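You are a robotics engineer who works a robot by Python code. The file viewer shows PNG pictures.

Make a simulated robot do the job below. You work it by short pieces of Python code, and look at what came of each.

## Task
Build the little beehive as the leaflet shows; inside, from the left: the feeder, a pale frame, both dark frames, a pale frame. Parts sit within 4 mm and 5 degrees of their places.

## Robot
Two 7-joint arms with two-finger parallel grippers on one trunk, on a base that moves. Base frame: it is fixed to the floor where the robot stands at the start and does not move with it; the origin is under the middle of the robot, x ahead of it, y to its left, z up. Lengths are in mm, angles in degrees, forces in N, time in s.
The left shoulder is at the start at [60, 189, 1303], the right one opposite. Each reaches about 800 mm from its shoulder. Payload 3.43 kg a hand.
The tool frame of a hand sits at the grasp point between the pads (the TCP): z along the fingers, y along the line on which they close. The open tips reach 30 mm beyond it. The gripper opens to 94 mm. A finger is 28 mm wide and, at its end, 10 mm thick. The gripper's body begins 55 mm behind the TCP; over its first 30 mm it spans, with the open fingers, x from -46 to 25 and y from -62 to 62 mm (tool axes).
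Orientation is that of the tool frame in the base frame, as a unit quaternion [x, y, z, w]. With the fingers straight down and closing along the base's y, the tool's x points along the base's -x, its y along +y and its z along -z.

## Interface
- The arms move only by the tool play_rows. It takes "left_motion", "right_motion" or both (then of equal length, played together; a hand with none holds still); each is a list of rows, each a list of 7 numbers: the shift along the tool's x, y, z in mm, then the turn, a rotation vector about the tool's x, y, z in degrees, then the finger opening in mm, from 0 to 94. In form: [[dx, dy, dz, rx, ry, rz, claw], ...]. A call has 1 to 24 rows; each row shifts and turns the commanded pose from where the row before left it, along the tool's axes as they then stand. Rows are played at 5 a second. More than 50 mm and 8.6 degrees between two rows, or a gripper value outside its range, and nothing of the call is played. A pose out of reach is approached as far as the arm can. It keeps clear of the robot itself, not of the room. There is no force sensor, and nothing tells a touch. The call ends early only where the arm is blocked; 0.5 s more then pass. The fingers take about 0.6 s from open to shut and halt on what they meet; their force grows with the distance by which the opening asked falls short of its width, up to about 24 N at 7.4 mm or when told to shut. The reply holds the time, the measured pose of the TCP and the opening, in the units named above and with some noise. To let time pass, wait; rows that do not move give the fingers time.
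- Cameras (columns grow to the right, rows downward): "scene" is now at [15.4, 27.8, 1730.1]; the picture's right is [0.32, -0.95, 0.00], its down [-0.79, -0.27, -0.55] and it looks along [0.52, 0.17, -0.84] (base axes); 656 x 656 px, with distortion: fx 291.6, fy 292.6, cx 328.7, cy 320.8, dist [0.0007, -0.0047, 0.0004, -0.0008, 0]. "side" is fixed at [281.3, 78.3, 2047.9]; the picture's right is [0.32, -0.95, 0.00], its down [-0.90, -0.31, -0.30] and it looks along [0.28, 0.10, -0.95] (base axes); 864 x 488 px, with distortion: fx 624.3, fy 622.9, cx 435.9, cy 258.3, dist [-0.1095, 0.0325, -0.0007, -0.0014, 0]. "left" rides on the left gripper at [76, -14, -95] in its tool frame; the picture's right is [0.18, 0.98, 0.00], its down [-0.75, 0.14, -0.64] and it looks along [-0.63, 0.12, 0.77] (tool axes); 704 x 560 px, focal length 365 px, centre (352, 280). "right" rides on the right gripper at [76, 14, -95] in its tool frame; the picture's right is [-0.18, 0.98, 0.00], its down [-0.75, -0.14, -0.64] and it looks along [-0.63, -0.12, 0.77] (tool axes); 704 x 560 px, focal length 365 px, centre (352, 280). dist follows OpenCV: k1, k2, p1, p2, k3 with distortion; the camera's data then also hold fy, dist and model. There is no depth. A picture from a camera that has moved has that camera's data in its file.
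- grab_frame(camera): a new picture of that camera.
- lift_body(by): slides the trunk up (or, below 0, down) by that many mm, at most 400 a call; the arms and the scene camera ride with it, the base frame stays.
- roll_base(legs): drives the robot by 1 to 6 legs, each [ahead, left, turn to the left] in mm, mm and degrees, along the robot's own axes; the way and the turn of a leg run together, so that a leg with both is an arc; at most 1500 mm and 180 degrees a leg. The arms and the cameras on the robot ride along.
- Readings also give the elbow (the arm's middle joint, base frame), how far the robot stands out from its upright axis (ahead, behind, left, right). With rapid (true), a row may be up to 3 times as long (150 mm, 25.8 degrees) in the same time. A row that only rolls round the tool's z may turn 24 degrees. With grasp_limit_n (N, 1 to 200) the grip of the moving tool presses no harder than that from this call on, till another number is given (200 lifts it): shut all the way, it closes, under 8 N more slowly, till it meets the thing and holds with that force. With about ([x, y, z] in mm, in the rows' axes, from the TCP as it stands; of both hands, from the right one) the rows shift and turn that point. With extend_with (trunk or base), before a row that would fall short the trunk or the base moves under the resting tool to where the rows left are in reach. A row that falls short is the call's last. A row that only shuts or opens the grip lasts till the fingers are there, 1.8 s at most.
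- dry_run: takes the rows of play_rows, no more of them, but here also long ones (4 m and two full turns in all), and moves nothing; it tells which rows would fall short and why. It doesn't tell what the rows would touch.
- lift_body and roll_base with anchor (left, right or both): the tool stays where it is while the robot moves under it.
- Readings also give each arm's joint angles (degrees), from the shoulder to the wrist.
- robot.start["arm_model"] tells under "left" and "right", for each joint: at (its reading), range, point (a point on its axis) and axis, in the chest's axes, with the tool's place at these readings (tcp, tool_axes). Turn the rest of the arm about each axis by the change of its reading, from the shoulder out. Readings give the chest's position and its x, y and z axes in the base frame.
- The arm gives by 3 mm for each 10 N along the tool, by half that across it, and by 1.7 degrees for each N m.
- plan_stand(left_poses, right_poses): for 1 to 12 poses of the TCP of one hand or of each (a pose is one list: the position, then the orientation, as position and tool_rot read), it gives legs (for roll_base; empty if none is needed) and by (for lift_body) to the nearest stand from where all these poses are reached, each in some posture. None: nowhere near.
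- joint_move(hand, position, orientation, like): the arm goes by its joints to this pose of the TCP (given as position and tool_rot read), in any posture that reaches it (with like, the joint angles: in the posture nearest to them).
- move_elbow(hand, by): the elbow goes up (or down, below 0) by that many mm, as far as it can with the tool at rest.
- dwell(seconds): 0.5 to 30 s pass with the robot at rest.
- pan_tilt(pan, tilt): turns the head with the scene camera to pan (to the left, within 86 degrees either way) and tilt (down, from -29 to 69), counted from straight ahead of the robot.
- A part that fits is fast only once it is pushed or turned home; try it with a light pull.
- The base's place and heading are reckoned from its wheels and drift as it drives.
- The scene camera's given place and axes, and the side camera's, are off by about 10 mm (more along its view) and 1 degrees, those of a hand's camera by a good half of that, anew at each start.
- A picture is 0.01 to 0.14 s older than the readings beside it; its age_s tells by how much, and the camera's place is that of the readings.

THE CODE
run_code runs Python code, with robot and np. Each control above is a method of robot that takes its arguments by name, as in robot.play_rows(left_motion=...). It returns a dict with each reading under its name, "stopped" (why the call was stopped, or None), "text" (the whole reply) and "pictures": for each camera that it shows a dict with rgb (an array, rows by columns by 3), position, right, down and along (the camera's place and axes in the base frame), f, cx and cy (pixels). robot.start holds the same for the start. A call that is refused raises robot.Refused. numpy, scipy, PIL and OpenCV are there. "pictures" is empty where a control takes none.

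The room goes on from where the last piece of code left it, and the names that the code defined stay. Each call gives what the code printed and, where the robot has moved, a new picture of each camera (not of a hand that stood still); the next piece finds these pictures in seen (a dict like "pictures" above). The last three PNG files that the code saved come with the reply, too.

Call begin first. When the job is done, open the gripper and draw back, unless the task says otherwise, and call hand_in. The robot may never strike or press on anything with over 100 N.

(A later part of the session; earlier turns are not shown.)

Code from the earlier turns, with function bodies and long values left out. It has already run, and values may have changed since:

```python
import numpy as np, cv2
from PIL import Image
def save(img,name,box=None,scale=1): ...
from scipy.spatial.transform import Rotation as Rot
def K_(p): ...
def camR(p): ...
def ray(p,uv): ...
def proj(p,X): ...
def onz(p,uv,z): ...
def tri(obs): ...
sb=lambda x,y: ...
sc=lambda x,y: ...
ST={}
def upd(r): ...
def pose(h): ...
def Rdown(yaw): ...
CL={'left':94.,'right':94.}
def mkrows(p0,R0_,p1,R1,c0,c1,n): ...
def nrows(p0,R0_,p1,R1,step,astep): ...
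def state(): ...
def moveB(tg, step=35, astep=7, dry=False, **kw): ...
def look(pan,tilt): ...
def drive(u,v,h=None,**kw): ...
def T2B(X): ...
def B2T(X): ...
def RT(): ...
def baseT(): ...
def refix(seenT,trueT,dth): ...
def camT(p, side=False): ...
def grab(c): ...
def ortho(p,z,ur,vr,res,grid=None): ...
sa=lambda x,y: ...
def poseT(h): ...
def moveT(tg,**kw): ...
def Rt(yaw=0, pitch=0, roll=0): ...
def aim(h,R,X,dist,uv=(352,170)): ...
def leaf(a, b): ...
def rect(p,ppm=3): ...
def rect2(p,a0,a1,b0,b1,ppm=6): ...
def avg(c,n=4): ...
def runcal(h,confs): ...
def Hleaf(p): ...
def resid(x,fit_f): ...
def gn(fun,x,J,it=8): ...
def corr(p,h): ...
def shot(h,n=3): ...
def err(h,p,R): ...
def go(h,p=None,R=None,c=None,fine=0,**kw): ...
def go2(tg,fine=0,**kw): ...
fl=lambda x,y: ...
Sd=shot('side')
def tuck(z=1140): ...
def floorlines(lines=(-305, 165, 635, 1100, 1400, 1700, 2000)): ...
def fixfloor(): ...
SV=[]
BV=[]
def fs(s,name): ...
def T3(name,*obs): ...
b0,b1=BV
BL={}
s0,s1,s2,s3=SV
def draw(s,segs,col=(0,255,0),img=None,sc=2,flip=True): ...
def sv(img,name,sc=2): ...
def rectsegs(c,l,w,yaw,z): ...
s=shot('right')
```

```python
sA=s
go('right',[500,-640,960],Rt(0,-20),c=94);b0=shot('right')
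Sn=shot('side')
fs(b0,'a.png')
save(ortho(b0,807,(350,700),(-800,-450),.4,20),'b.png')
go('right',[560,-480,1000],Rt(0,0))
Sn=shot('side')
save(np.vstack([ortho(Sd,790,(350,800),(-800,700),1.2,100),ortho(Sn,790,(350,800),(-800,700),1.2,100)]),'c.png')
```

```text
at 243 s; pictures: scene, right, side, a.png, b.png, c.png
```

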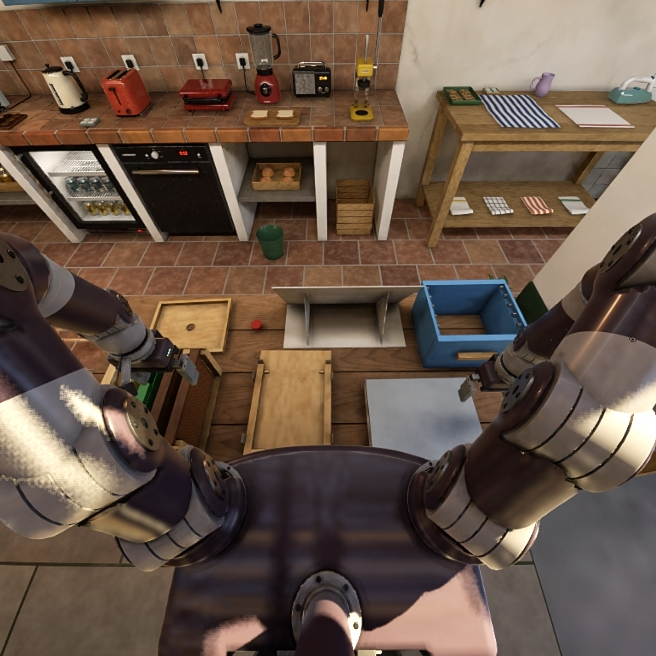

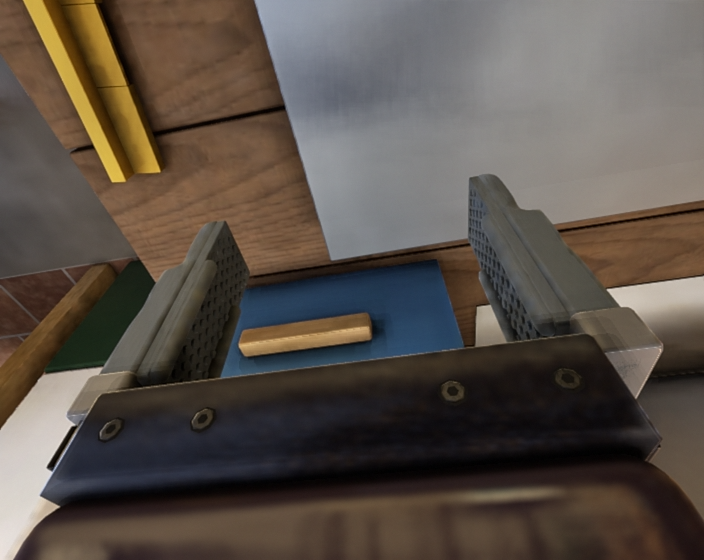

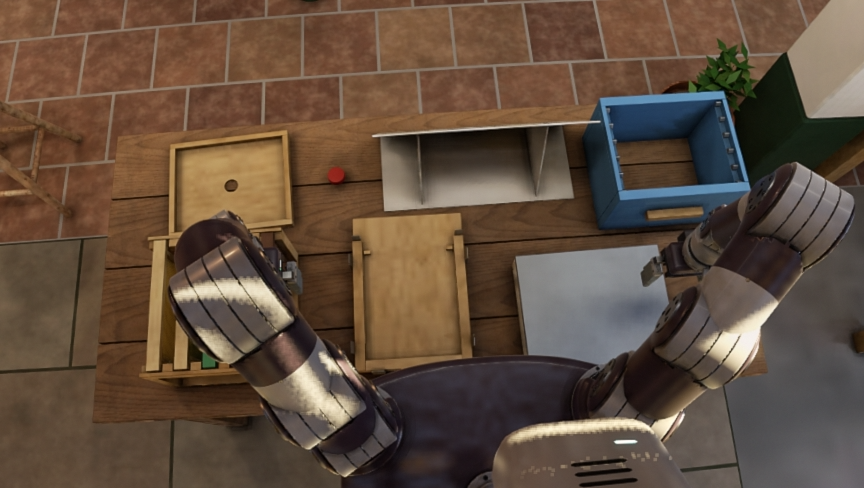

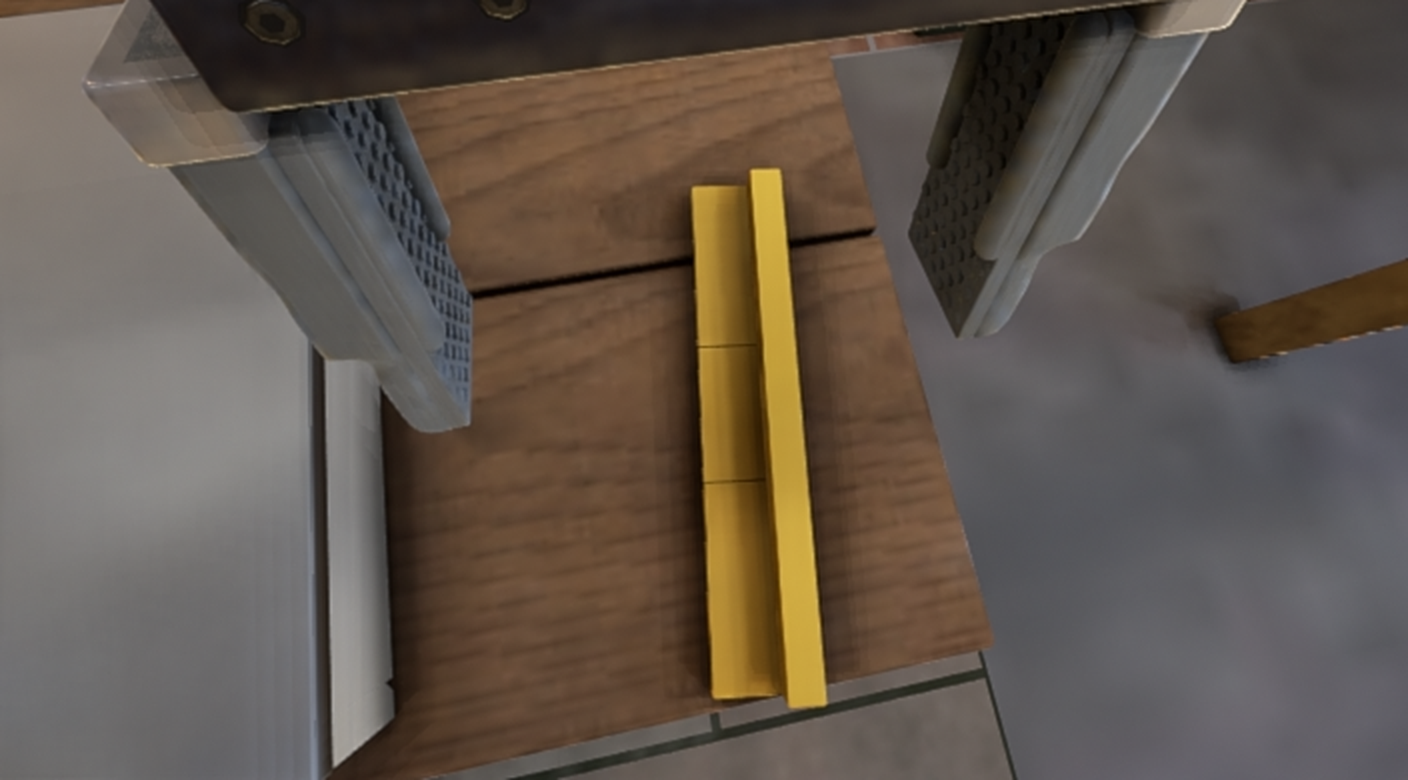

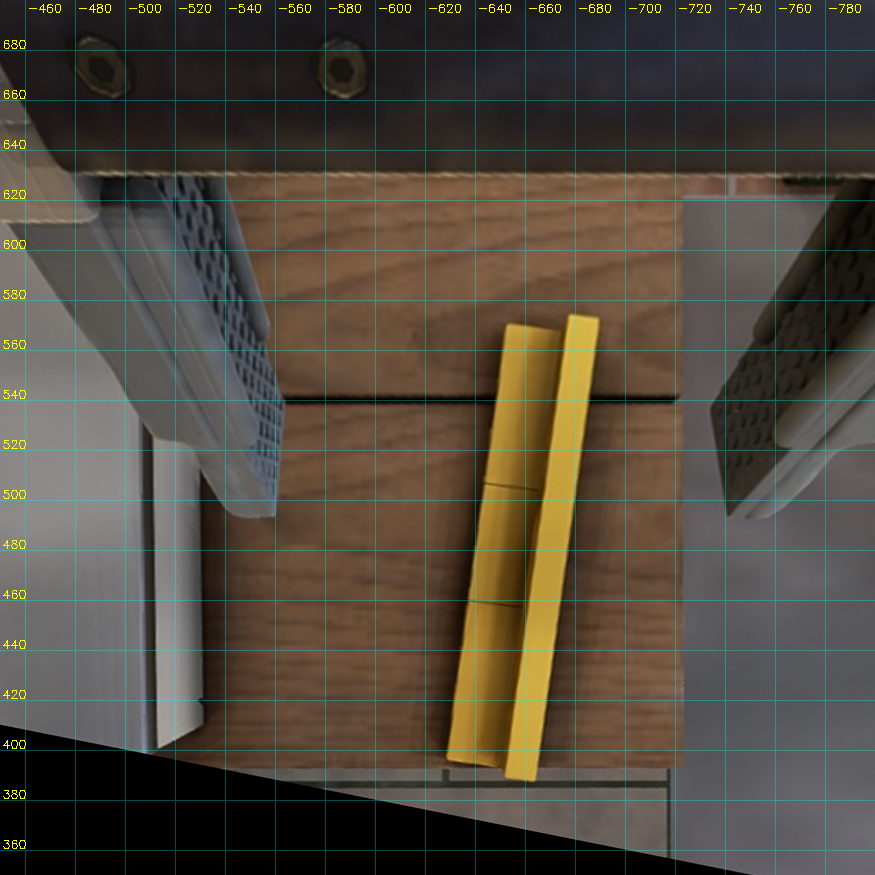

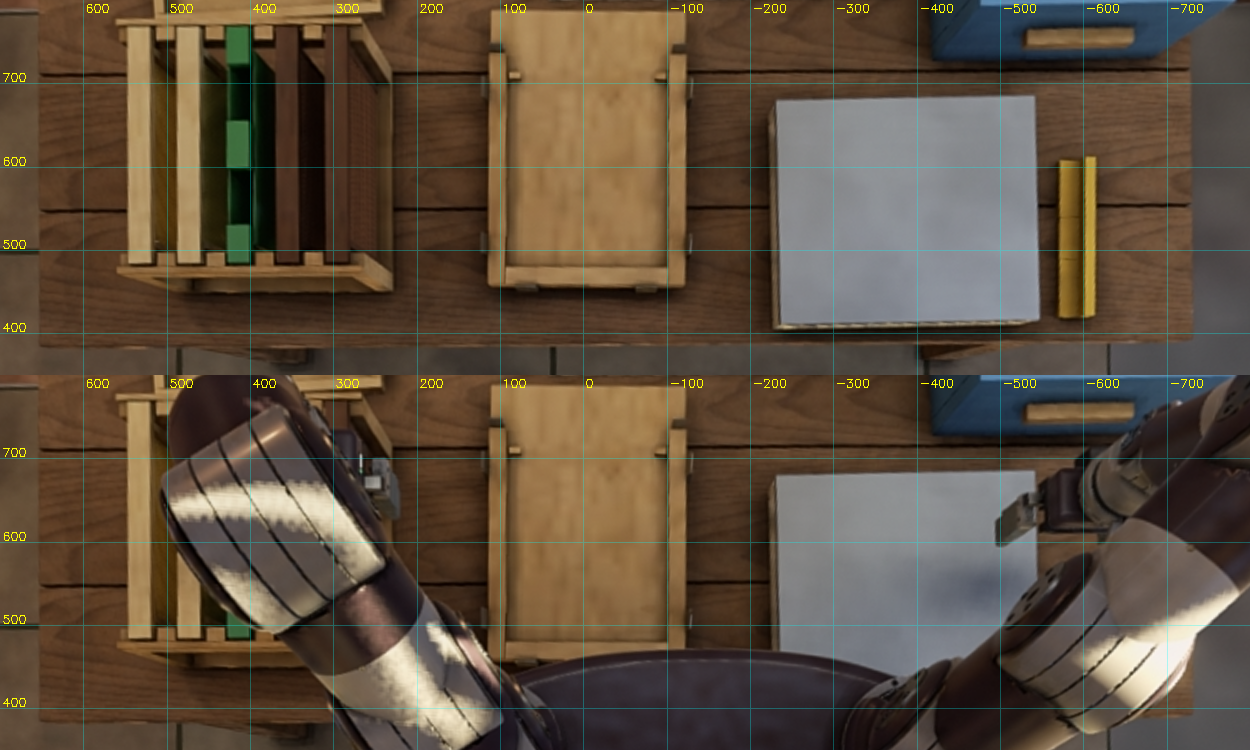

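```python
bc=np.array([480.9,-670.7]);by=-7.8
go('right',[*bc,930],Rt(by),c=44)
go('right',[*bc,862],Rt(by),fine=2)
s=shot('right');sv(draw(s,rectsegs(bc,187,12,by,807)),'a.png');state();print(err('right',[*bc,862],Rt(by)))
```

```text
left B [ 581.9  328.5 1100. ] T [ 561.19  227.61 1100.  ] grip 93.9 j [31.7, 11.1, 6.3, 133.4, -0.3, 28.8, -31.6]
right B [ 967.5 -487.1  860.7] T [ 480.98 -670.97  860.7 ] grip 43.9 j [67.9, 59.7, 14.3, 90.1, 0.5, 16.2, -60.3]
base [501.9, -108.2, 30.6] T [ 271.17 -108.54] out [348.0, 254.0, 395.0, 617.0] trunk [-799.0, 191.0] t 246.7
(array([-0.08,  0.27,  1.3 ]), array([-0.51, -0.07,  0.01]))
at 247 s; pictures: scene, right, side, a.png
```

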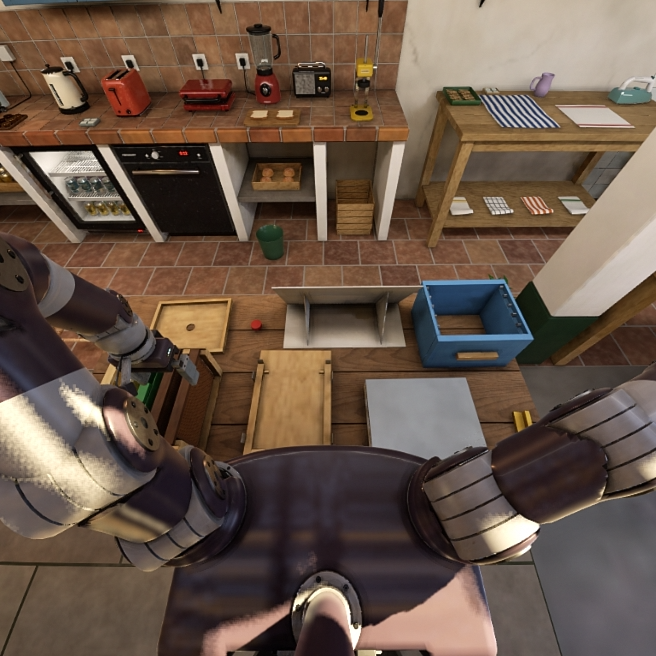

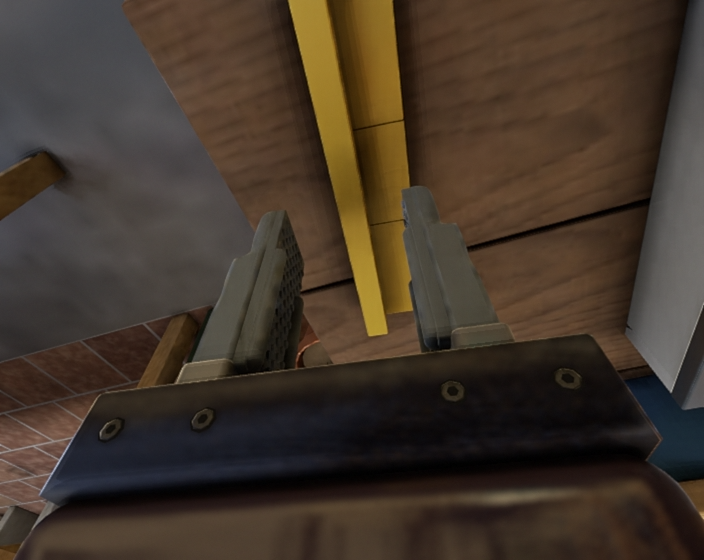

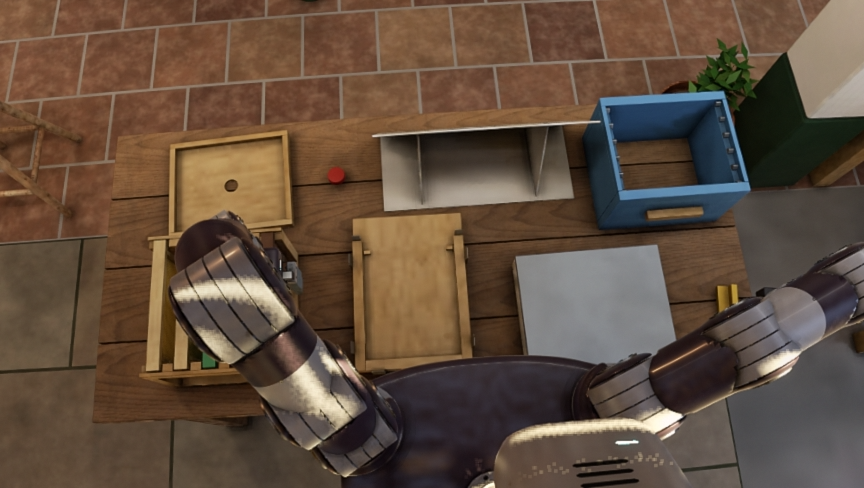

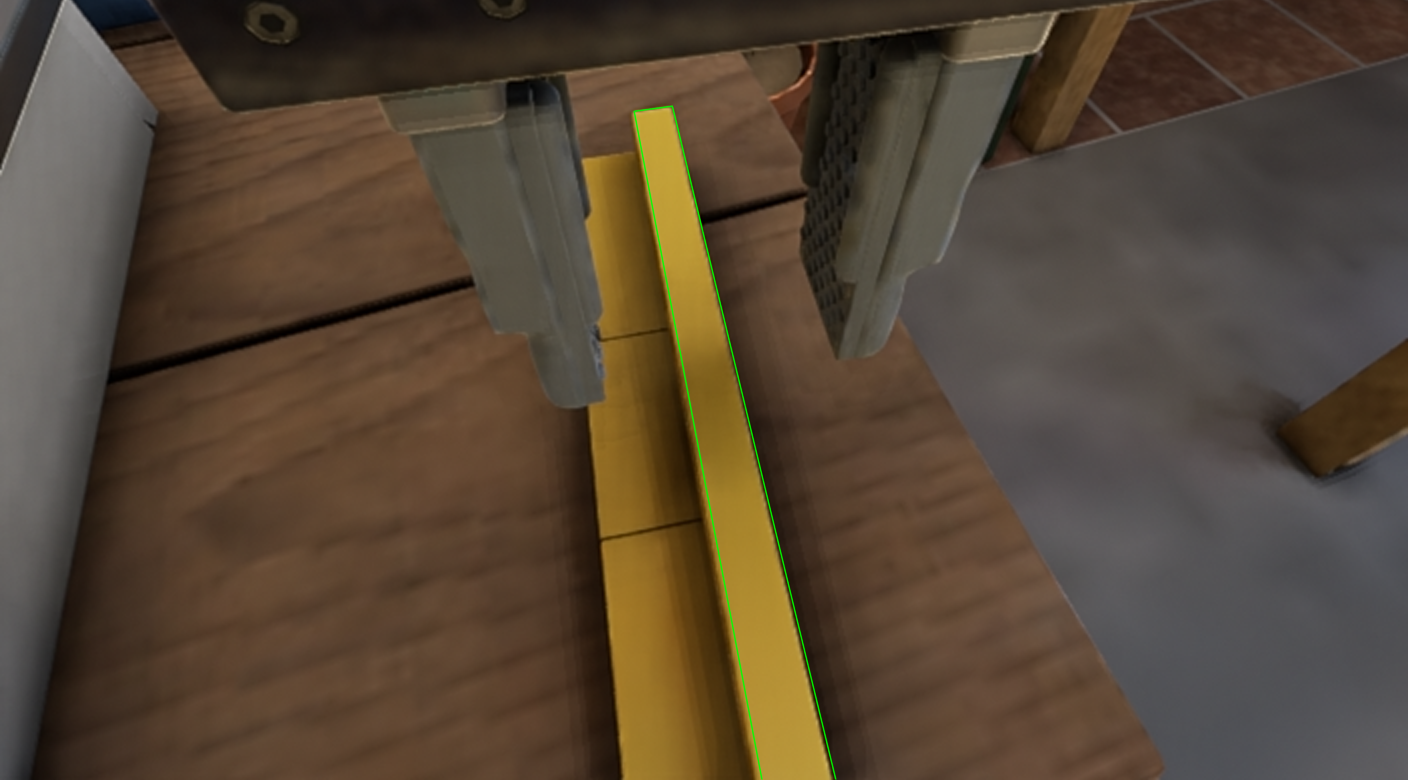

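```python
def grip(h,c,n=1,**kw):
    hs=[h] if isinstance(h,str) else h
    r=upd(robot.play_rows(**{x+'_motion':[[0,0,0,0,0,0,float(c)]]*n for x in hs},**kw))
    for x in hs: CL[x]=float(c)
    print('grip',[ST[x+'_grip_width'] for x in hs]); return r
go('right',[*bc,824],Rt(by),step=15);print(err('right',[*bc,824],Rt(by)))
sg0=shot('right')
grip('right',0,3)
Gp,GR=poseT('right');print(Gp,err('right',[*bc,824],Rt(by)))
sg1=shot('right')
go('right',[*bc,900],Rt(by),step=15)
sg2=shot('right');state()
sv(draw(sg1,rectsegs(bc,187,12,by,807)),'a.png');fs(sg2,'b.png')
```

```text
(array([ 0.61, -2.11, -0.8 ]), array([-0.04, -0.11, -0.46]))
grip [11.7]
[ 480.27 -668.82  824.7 ] (array([ 0.63, -1.88, -0.7 ]), array([ 0.18, -0.18, -0.24]))
left B [ 581.7  328.6 1099.9] T [ 561.07  227.8  1099.9 ] grip 93.9 j [31.7, 11.1, 6.3, 133.4, -0.3, 28.7, -31.5]
right B [ 967.4 -485.   901. ] T [ 481.96 -669.11  901.  ] grip 11.7 j [67.5, 52.9, 14.6, 94.2, -0.8, 18.1, -58.8]
base [501.9, -108.2, 30.6] T [ 271.17 -108.54] out [347.0, 254.0, 395.0, 615.0] trunk [-799.0, 191.0] t 250.2
at 250 s; pictures: scene, right, side, a.png, b.png
```

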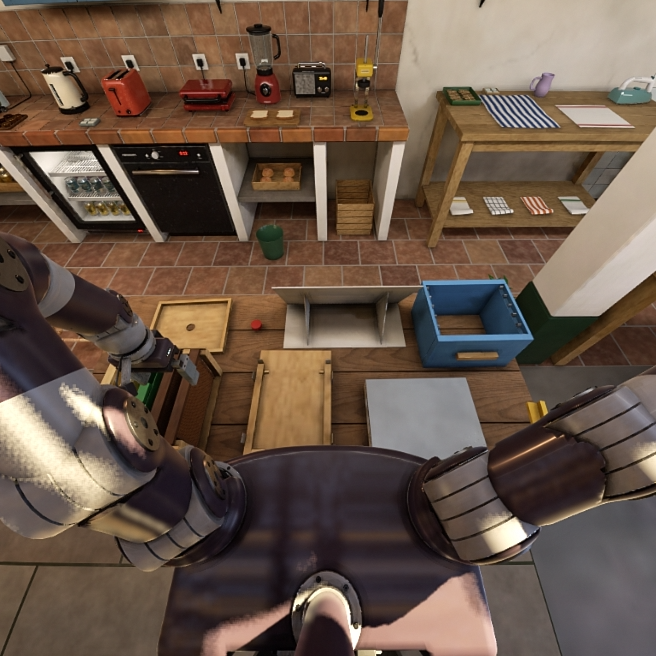

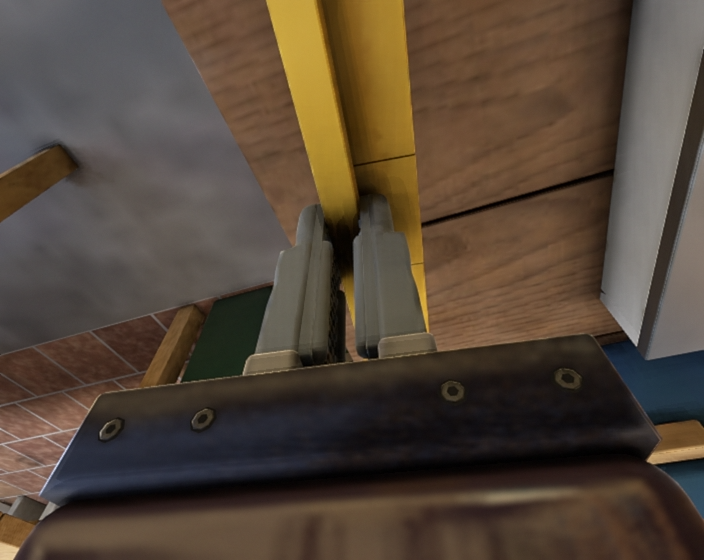

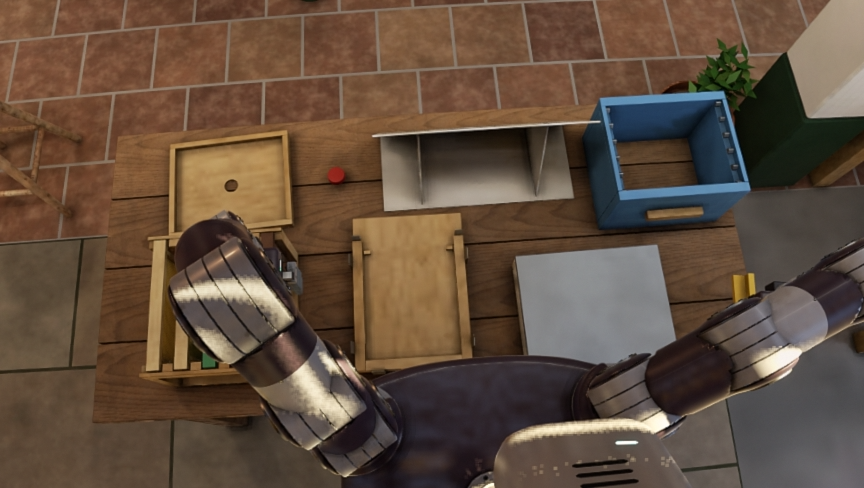

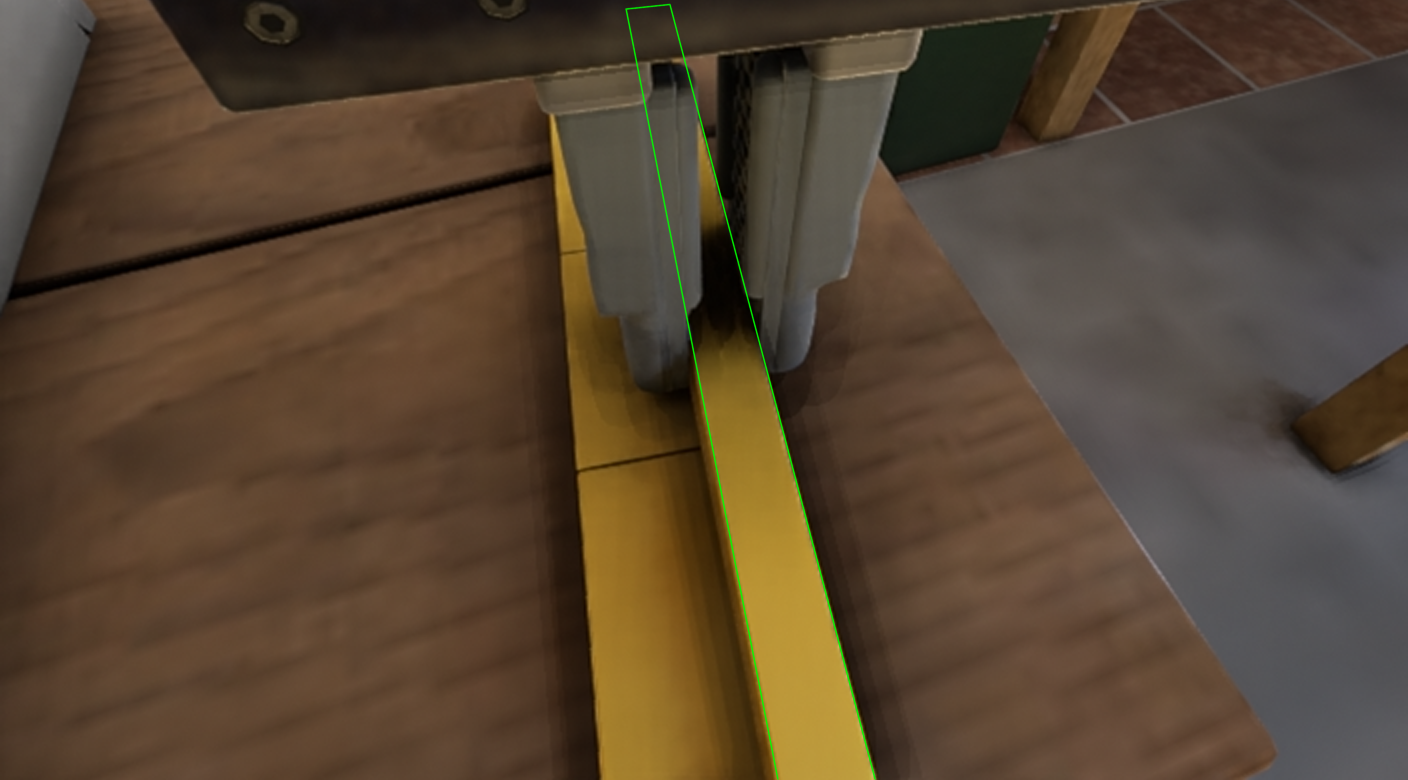

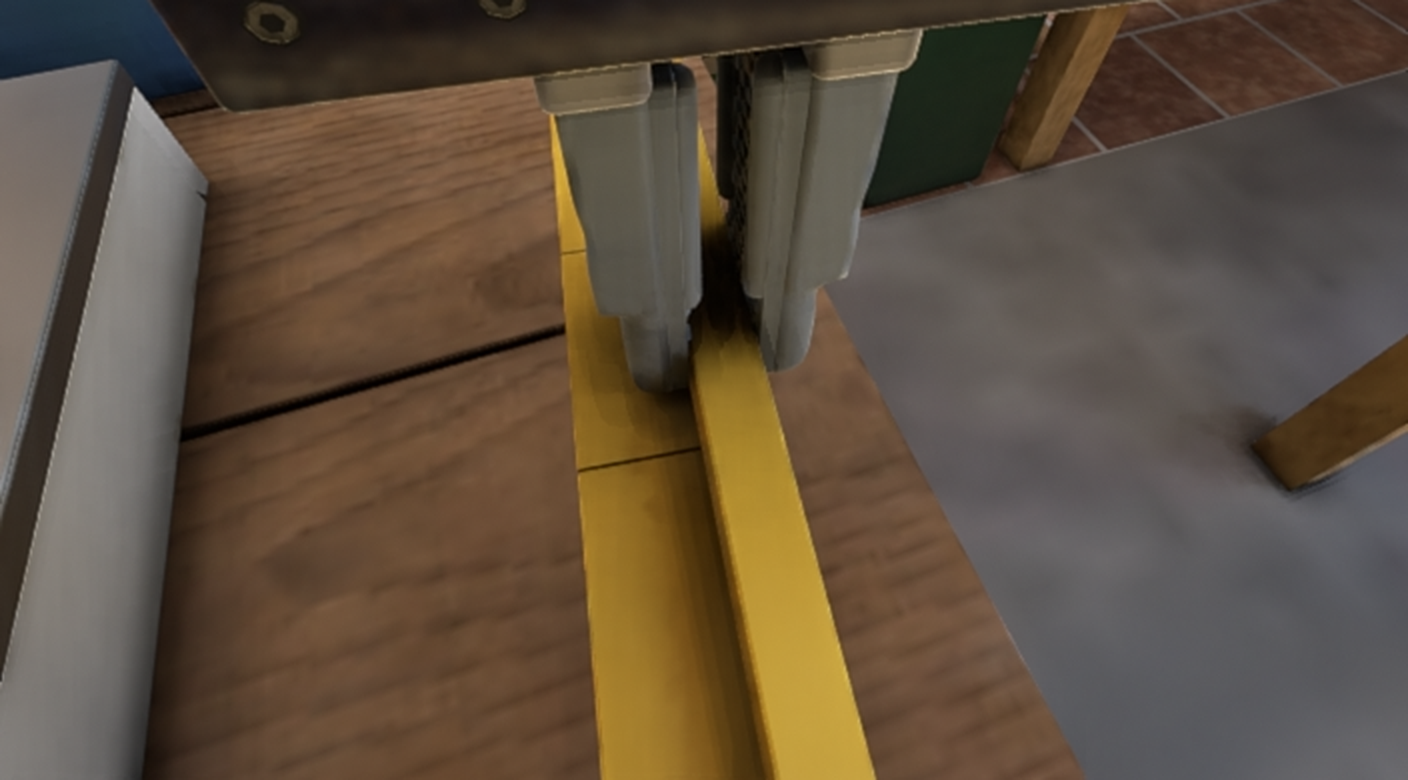

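```python
go('right',[500,-620,960],Rt(0))
go('right',[620,-300,950],Rt(50))
go('right',[729,-1,900],Rt(89.4),dry=True)
go('right',[729,-1,900],Rt(89.4));state()
def rel(h,d=(0,0,0),rv=(0,0,0),n=1,c=None,**kw):
    # step given in table axes, from the commanded pose
    R=poseT(h)[1];a=R.inv().apply(np.array(d,float)/n);b=R.inv().apply(np.array(rv,float)/n)
    if c is not None: CL[h]=float(c)
    return upd(robot.play_rows(**{h+'_motion':[[*map(float,a),*map(float,b),CL[h]]]*n},**kw))
tp=np.array([729,-1,900.])
for d in[(0,0,0)]*3+[(0,1,0)]*4+[(0,-1,0)]*4+[(1,0,0)]*3+[(-1,0,0)]*3:
    rel('right',d);e=err('right',tp,Rt(89.4));print(d,-e[0],-e[1])
```

```text
every row is in reach
left B [ 580.3  329.6 1099.1] T [ 560.36  229.37 1099.1 ] grip 93.9 j [31.7, 11.0, 6.3, 133.6, -0.3, 28.7, -31.6]
right B [842.9 216.  897.8] T [729.36  -1.51 897.8 ] grip 11.7 j [-35.9, 66.1, 8.4, 69.1, 0.2, 36.5, -53.6]
base [501.9, -108.2, 30.6] T [ 271.17 -108.54] out [518.0, 254.0, 397.0, 279.0] trunk [-799.0, 191.0] t 256.8
(0, 0, 0) [ 0.26 -0.68 -2.1 ] [-0.17  0.3  -0.06]
(0, 0, 0) [ 0.31 -0.59 -2.1 ] [-0.17  0.3  -0.06]
(0, 0, 0) [ 0.17 -0.63 -2.1 ] [-0.17  0.3  -0.06]
(0, 1, 0) [ 0.02  0.5  -1.5 ] [-0.17  0.3  -0.06]
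(0, 1, 0) [ 0.31 -0.59 -0.9 ] [-0.01  0.26 -0.06]
(0, 1, 0) [ 0.66  1.98 -2.2 ] [-0.17  0.3  -0.06]
(0, 1, 0) [-0.72  0.82 -0.6 ] [-0.17  0.3  -0.06]
(0, -1, 0) [ 1.42 -0.08 -0.7 ] [-0.17  0.3  -0.06]
(0, -1, 0) [-0.93 -0.91 -0.2 ] [-0.17  0.3  -0.06]
(0, -1, 0) [-0.65 -0.84 -0.3 ] [-0.17  0.3  -0.06]
(0, -1, 0) [-0.01 -1.92 -1.3 ] [-0.01  0.26 -0.06]
(1, 0, 0) [ 1.42 -2.64 -1.  ] [-0.17  0.3  -0.06]
(1, 0, 0) [ 2.68 -1.87 -1.1 ] [-0.17  0.3  -0.06]
(1, 0, 0) [ 4.01 -2.77 -1.7 ] [-0.17  0.3  -0.06]
(-1, 0, 0) [ 3.29 -2.23 -0.  ] [-0.01  0.26 -0.06]
(-1, 0, 0) [ 2.17 -3.54 -0.9 ] [-0.17  0.3  -0.06]
(-1, 0, 0) [ 2.14 -2.6  -0.3 ] [-0.17  0.3  -0.06]
at 264 s; pictures: scene, right, side
```

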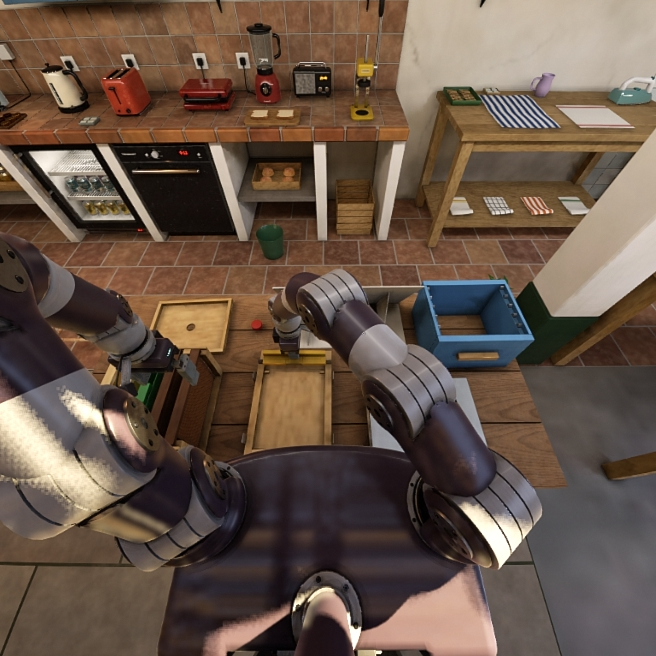

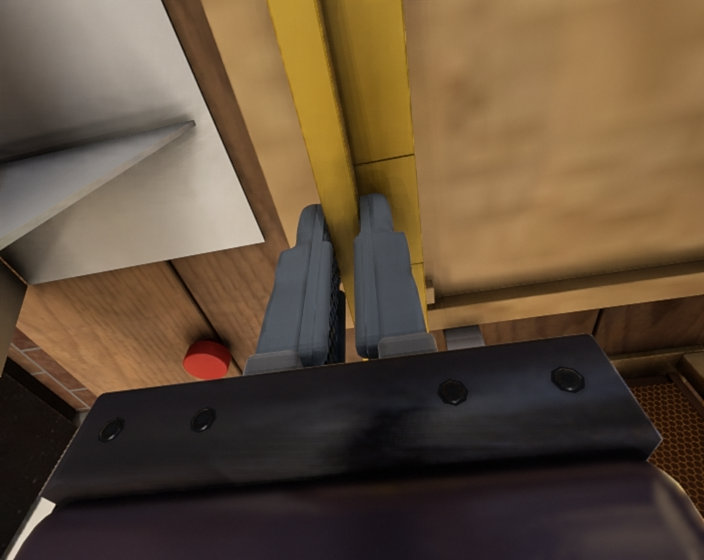

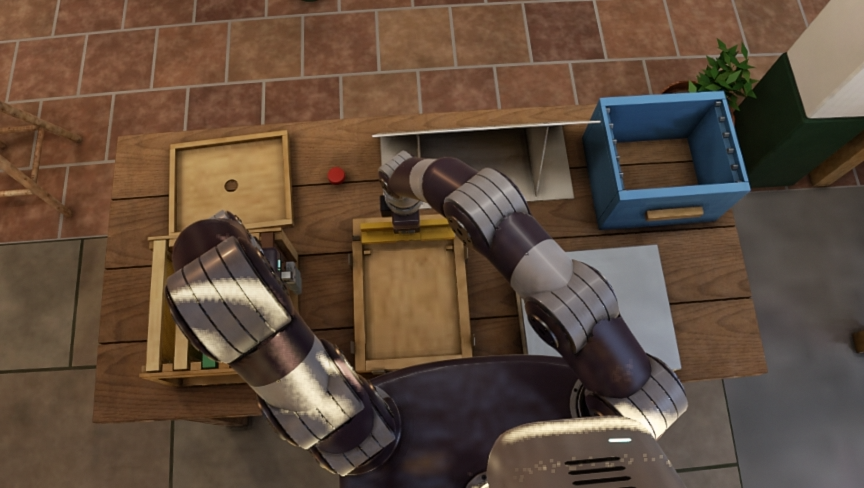

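```python
def settle(tg,tol=.6,atol=.3,n=8,**kw):
    for i in range(n):
        bad={h:(p,R,None) for h,(p,R) in tg.items() if np.linalg.norm(err(h,p,R)[0])>tol or np.linalg.norm(err(h,p,R)[1])>atol}
        if not bad: break
        for h,(p,R,_) in bad.items():
            if np.linalg.norm(err(h,p,R)[0])>8: raise RuntimeError('far')
        r=moveT(bad,**kw)
        if r['stopped']: raise RuntimeError(r['stopped'])
    for h,(p,R) in tg.items(): print('settled',h,i,*[-e for e in err(h,p,R)])
go('right',[729,-1,880],Rt(89.4));settle({'right':([729,-1,880],Rt(89.4))},tol=1)
Rr=Rt(0,12);pl=aim('left',Rr,[720,0,835],300,(352,230));print(pl)
go('left',[560,120,1050],Rt(0),c=0)
go('left',pl,Rr,dry=True);go('left',pl,Rr)
def blocksegs(p,R):
    # fin top and flange top in the tool's frame
    out=[]
    for y0,y1,z in[(-6,6,17.7),(6,29,34.7)]:
        q=[p+R.apply([x,y,z]) for x,y in[(-93.5,y0),(-93.5,y1),(93.5,y1),(93.5,y0)]];out+=[(q[i],q[(i+1)%4]) for i in range(4)]
    return out
FC=np.array([585.5,.5]);FY=-.55
def floorsegs(): return rectsegs(FC,270,230,FY,825)+rectsegs(FC+[10,0],250,190,FY,825)
s=shot('left');im=draw(s,blocksegs(*poseT('right')));im=draw(s,floorsegs(),(255,0,255),im);sv(im,'a.png');state()
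```

```text
settled right 7 [-1.91  1.75 -0.  ] [-0.2  -0.11 -0.06]
[607.75 -15.32 974.11]
every row is in reach
left B [741.8 142.8 973.3] T [605.11 -13.47 973.3 ] grip 0.0 j [-22.7, -6.4, 65.8, 102.4, -33.9, 8.8, 55.8]
right B [840.2 216.4 880.1] T [727.23   0.21 880.1 ] grip 11.7 j [-36.4, 66.1, 8.8, 68.9, -0.4, 36.1, -52.6]
base [501.9, -108.2, 30.6] T [ 271.17 -108.54] out [515.0, 254.0, 275.0, 280.0] trunk [-794.0, 196.0] t 273.4
at 273 s; pictures: scene, right, left, side, a.png
```

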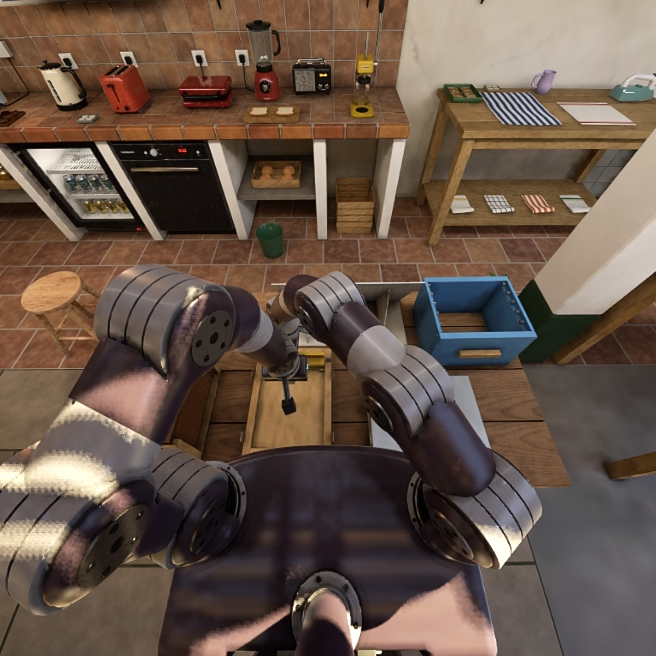

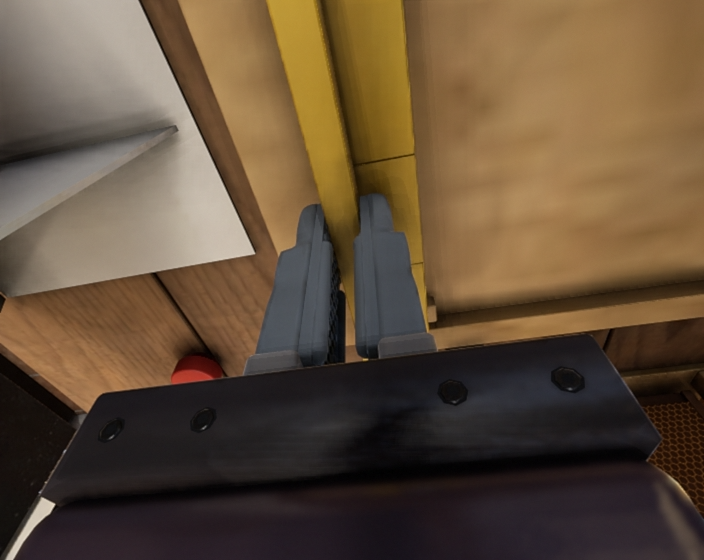

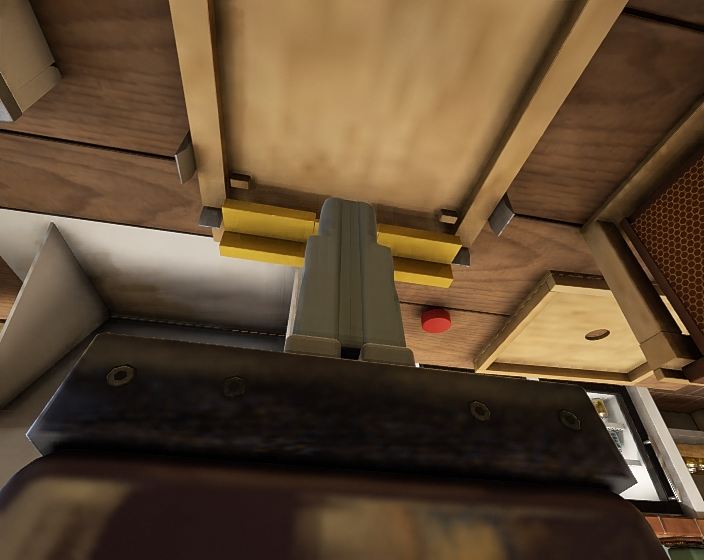

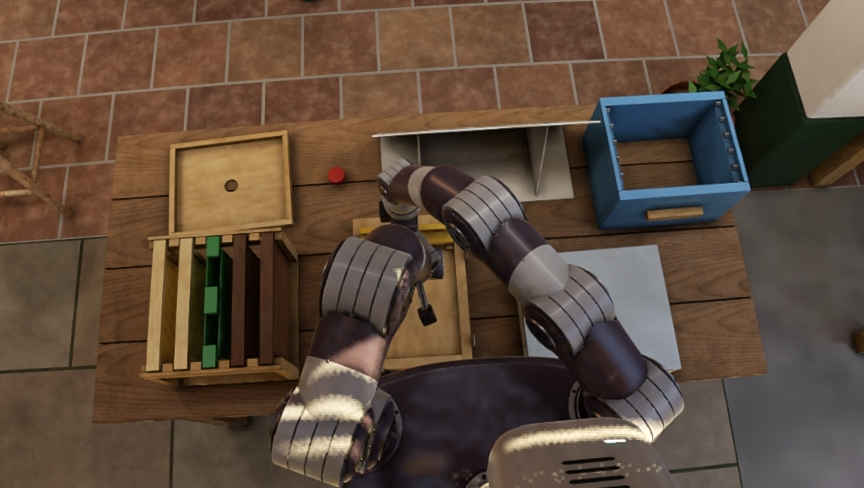

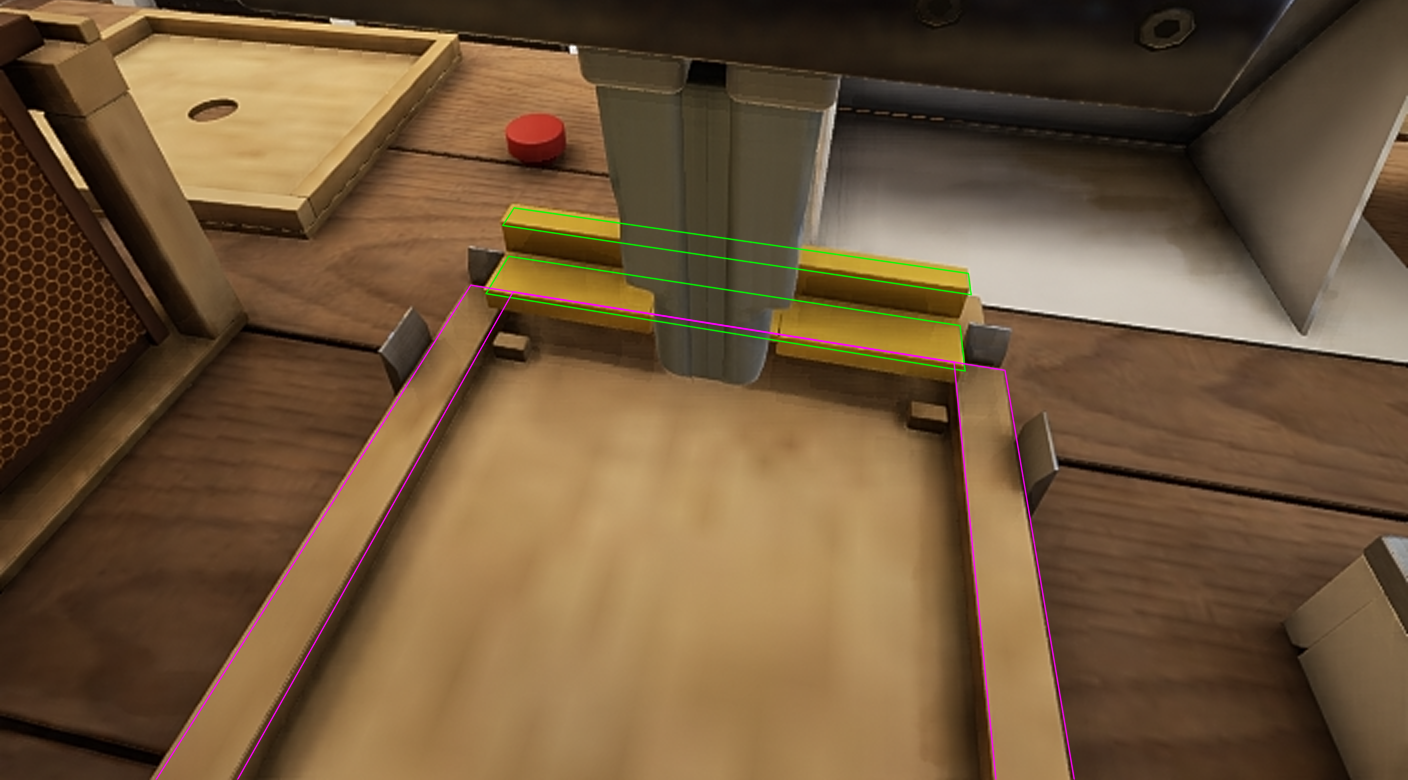

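```python
CMD={}
def resetcmd(hs=('left','right')):
    for h in hs: CMD[h]=pose(h)
resetcmd()
def moveB(tg,step=35,astep=7,dry=False,gain=.35,**kw):
    n=1;S={}
    for h,(p,R,c) in tg.items():
        p0,R0_=CMD[h]; p=p0 if p is None else np.array(p,float); R=R0_ if R is None else R; c=CL[h] if c is None else c
        S[h]=(p0,R0_,p,R,CL[h],c); n=max(n,nrows(p0,R0_,p,R,step,astep))
    rows={h:mkrows(*S[h],n) for h in S}
    if dry:
        r=robot.dry_run(**{h+'_motion':mkrows(*S[h],min(n,24)) for h in rows}); print(r['text']); return r
    bad=False
    for i in range(0,n,24):
        r=upd(robot.play_rows(**{h+'_motion':rows[h][i:i+24] for h in rows},**kw))
        for h in S: CL[h]=S[h][5]
        if r['stopped'] or 'out of reach' in r['text']: bad=True; print([l for l in r['text'].split('\n') if len(l)>70]); break
    for h in S:
        p,R=S[h][2:4];pm,Rm=pose(h)
        if bad or np.linalg.norm(pm-p)>10: CMD[h]=(pm,Rm)
        else: CMD[h]=(p+gain*(pm-p),Rot.from_rotvec(gain*(Rm*R.inv()).as_rotvec())*R)
    r['bad']=bad
    return r
def cmdT(h): return B2T(CMD[h][0]),RT().inv()*CMD[h][1]
def go2(tg,fine=0,lim=8,**kw):
    tg={h:(cmdT(h)[0] if p is None else np.array(p,float),cmdT(h)[1] if R is None else R,c) for h,(p,R,c) in tg.items()}
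    r=moveT(tg,**kw)
    if kw.get('dry'): return r
    for i in range(fine+1):
        E={h:err(h,*tg[h][:2]) for h in tg}
        ep=max(np.linalg.norm(e[0]) for e in E.values());ea=max(np.linalg.norm(e[1]) for e in E.values())
        if r['stopped'] or ep>lim or ea>3:
            print('SHORT',E); raise RuntimeError('move fell short')
        if i==fine or (ep<.9 and ea<.35): break
        r=moveT(tg,**kw)
    return r
def show(h,p,R): e=err(h,p,R);print(h,'off',-e[0],'deg',-e[1],'grip',ST[h+'_grip_width'])
_drive=drive
def drive(*a,**k):
    r=_drive(*a,**k);resetcmd();return r
def lift(by,**k):
    r=upd(robot.lift_body(by=float(by),**k));resetcmd();return r
Rb=Rt(89.45)
for z in(884,881,878):
    go('right',[731,-1.3,z],Rb);show('right',[731,-1.3,z],Rb)
s=shot('left');im=draw(s,blocksegs(*poseT('right')));im=draw(s,floorsegs(),(255,0,255),im);sv(im,'a.png')
```

```text
right off [-1.32 -0.05  0.7 ] deg [-0.28  0.5  -0.27] grip 11.7
right off [ 0.13 -0.55 -0.  ] deg [ 0.2   0.11 -0.11] grip 11.7
right off [1.64 0.65 0.9 ] deg [ 0.26  0.01 -0.11] grip 11.7
at 275 s; pictures: scene, right, side, a.png
```

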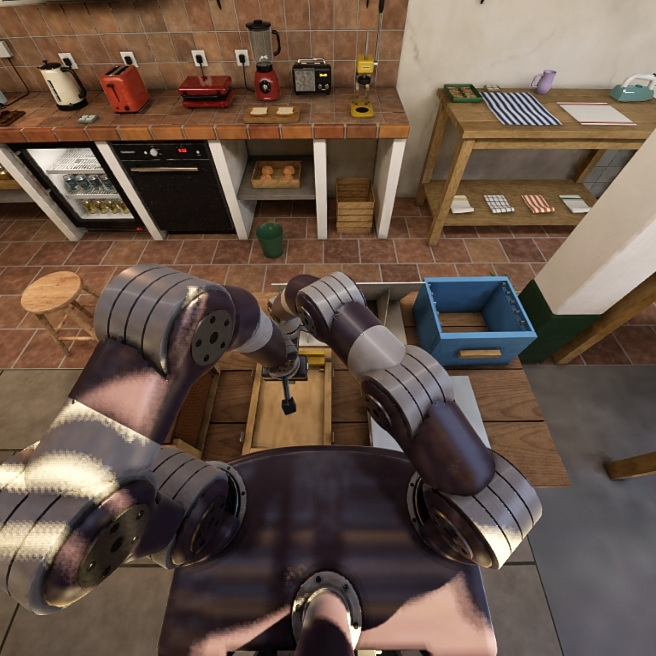

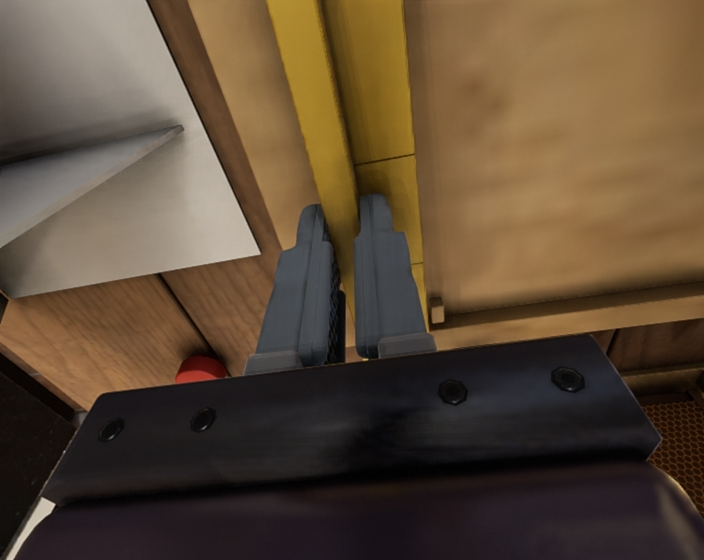

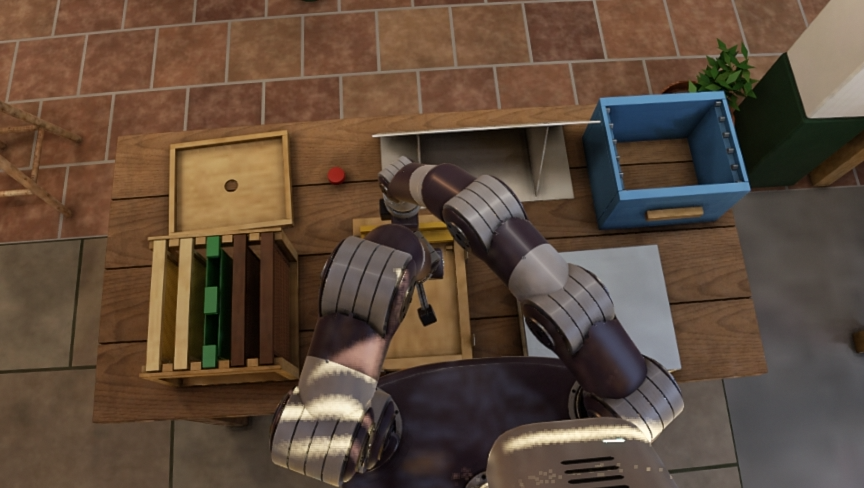

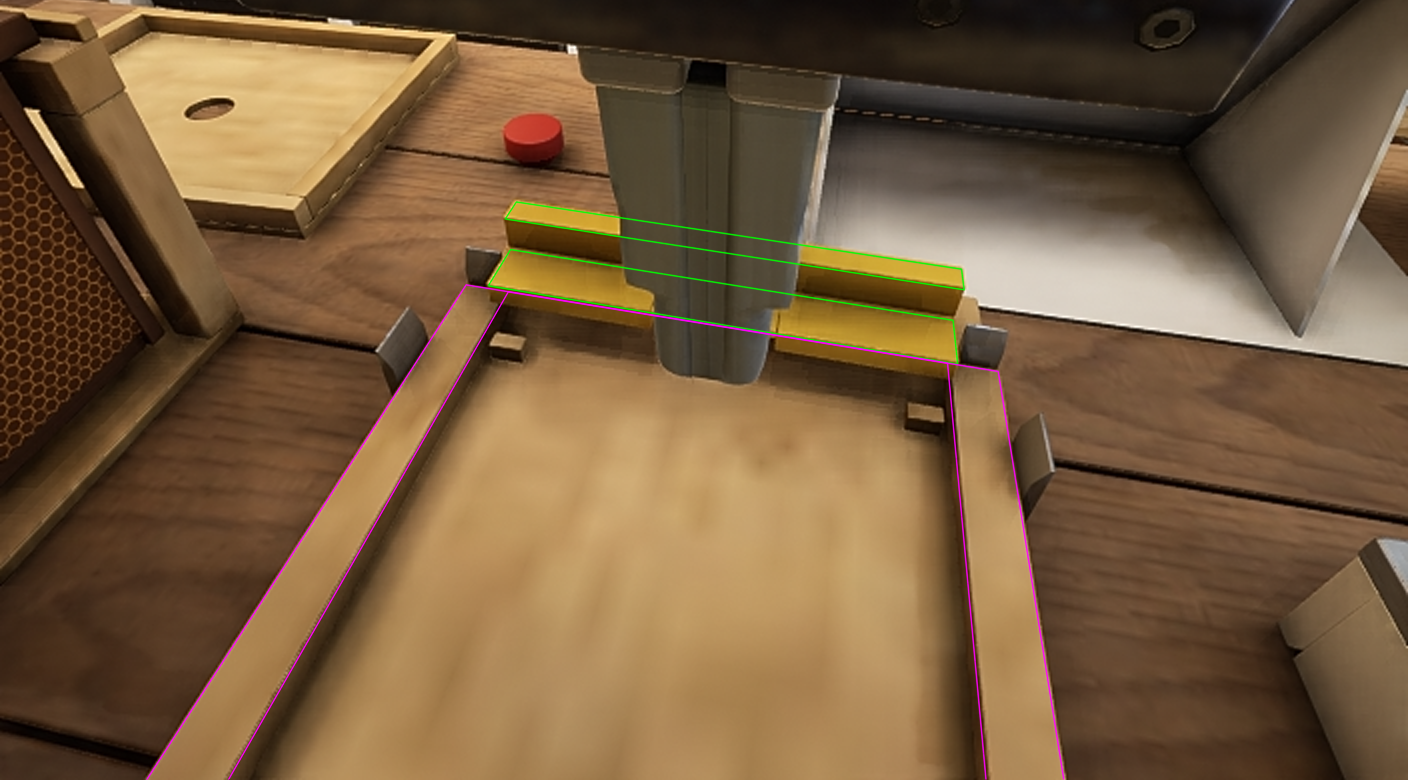

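```python
for z in(873,868,863,860.5):
    go('right',[730.5,-1.5,z],Rb,gain=.2,step=5);show('right',[730.5,-1.5,z],Rb)
s=shot('left');im=draw(s,blocksegs(*poseT('right')));im=draw(s,floorsegs(),(255,0,255),im);sv(im,'a.png')
save(s['rgb'][::-1,::-1],'b.png',(200,250,540,410),4)
```

```text
right off [ 0.48 -1.19 -0.3 ] deg [ 0.26  0.01 -0.11] grip 11.7
right off [ 0.09 -0.27 -0.5 ] deg [-0.26 -0.01 -0.21] grip 11.7
right off [ 2.61 -1.51 -0.4 ] deg [-0.16  0.04 -0.21] grip 11.7
right off [-0.3  -0.15  0.7 ] deg [-0.26 -0.01 -0.21] grip 11.7
at 278 s; pictures: scene, right, side, a.png, b.png
```

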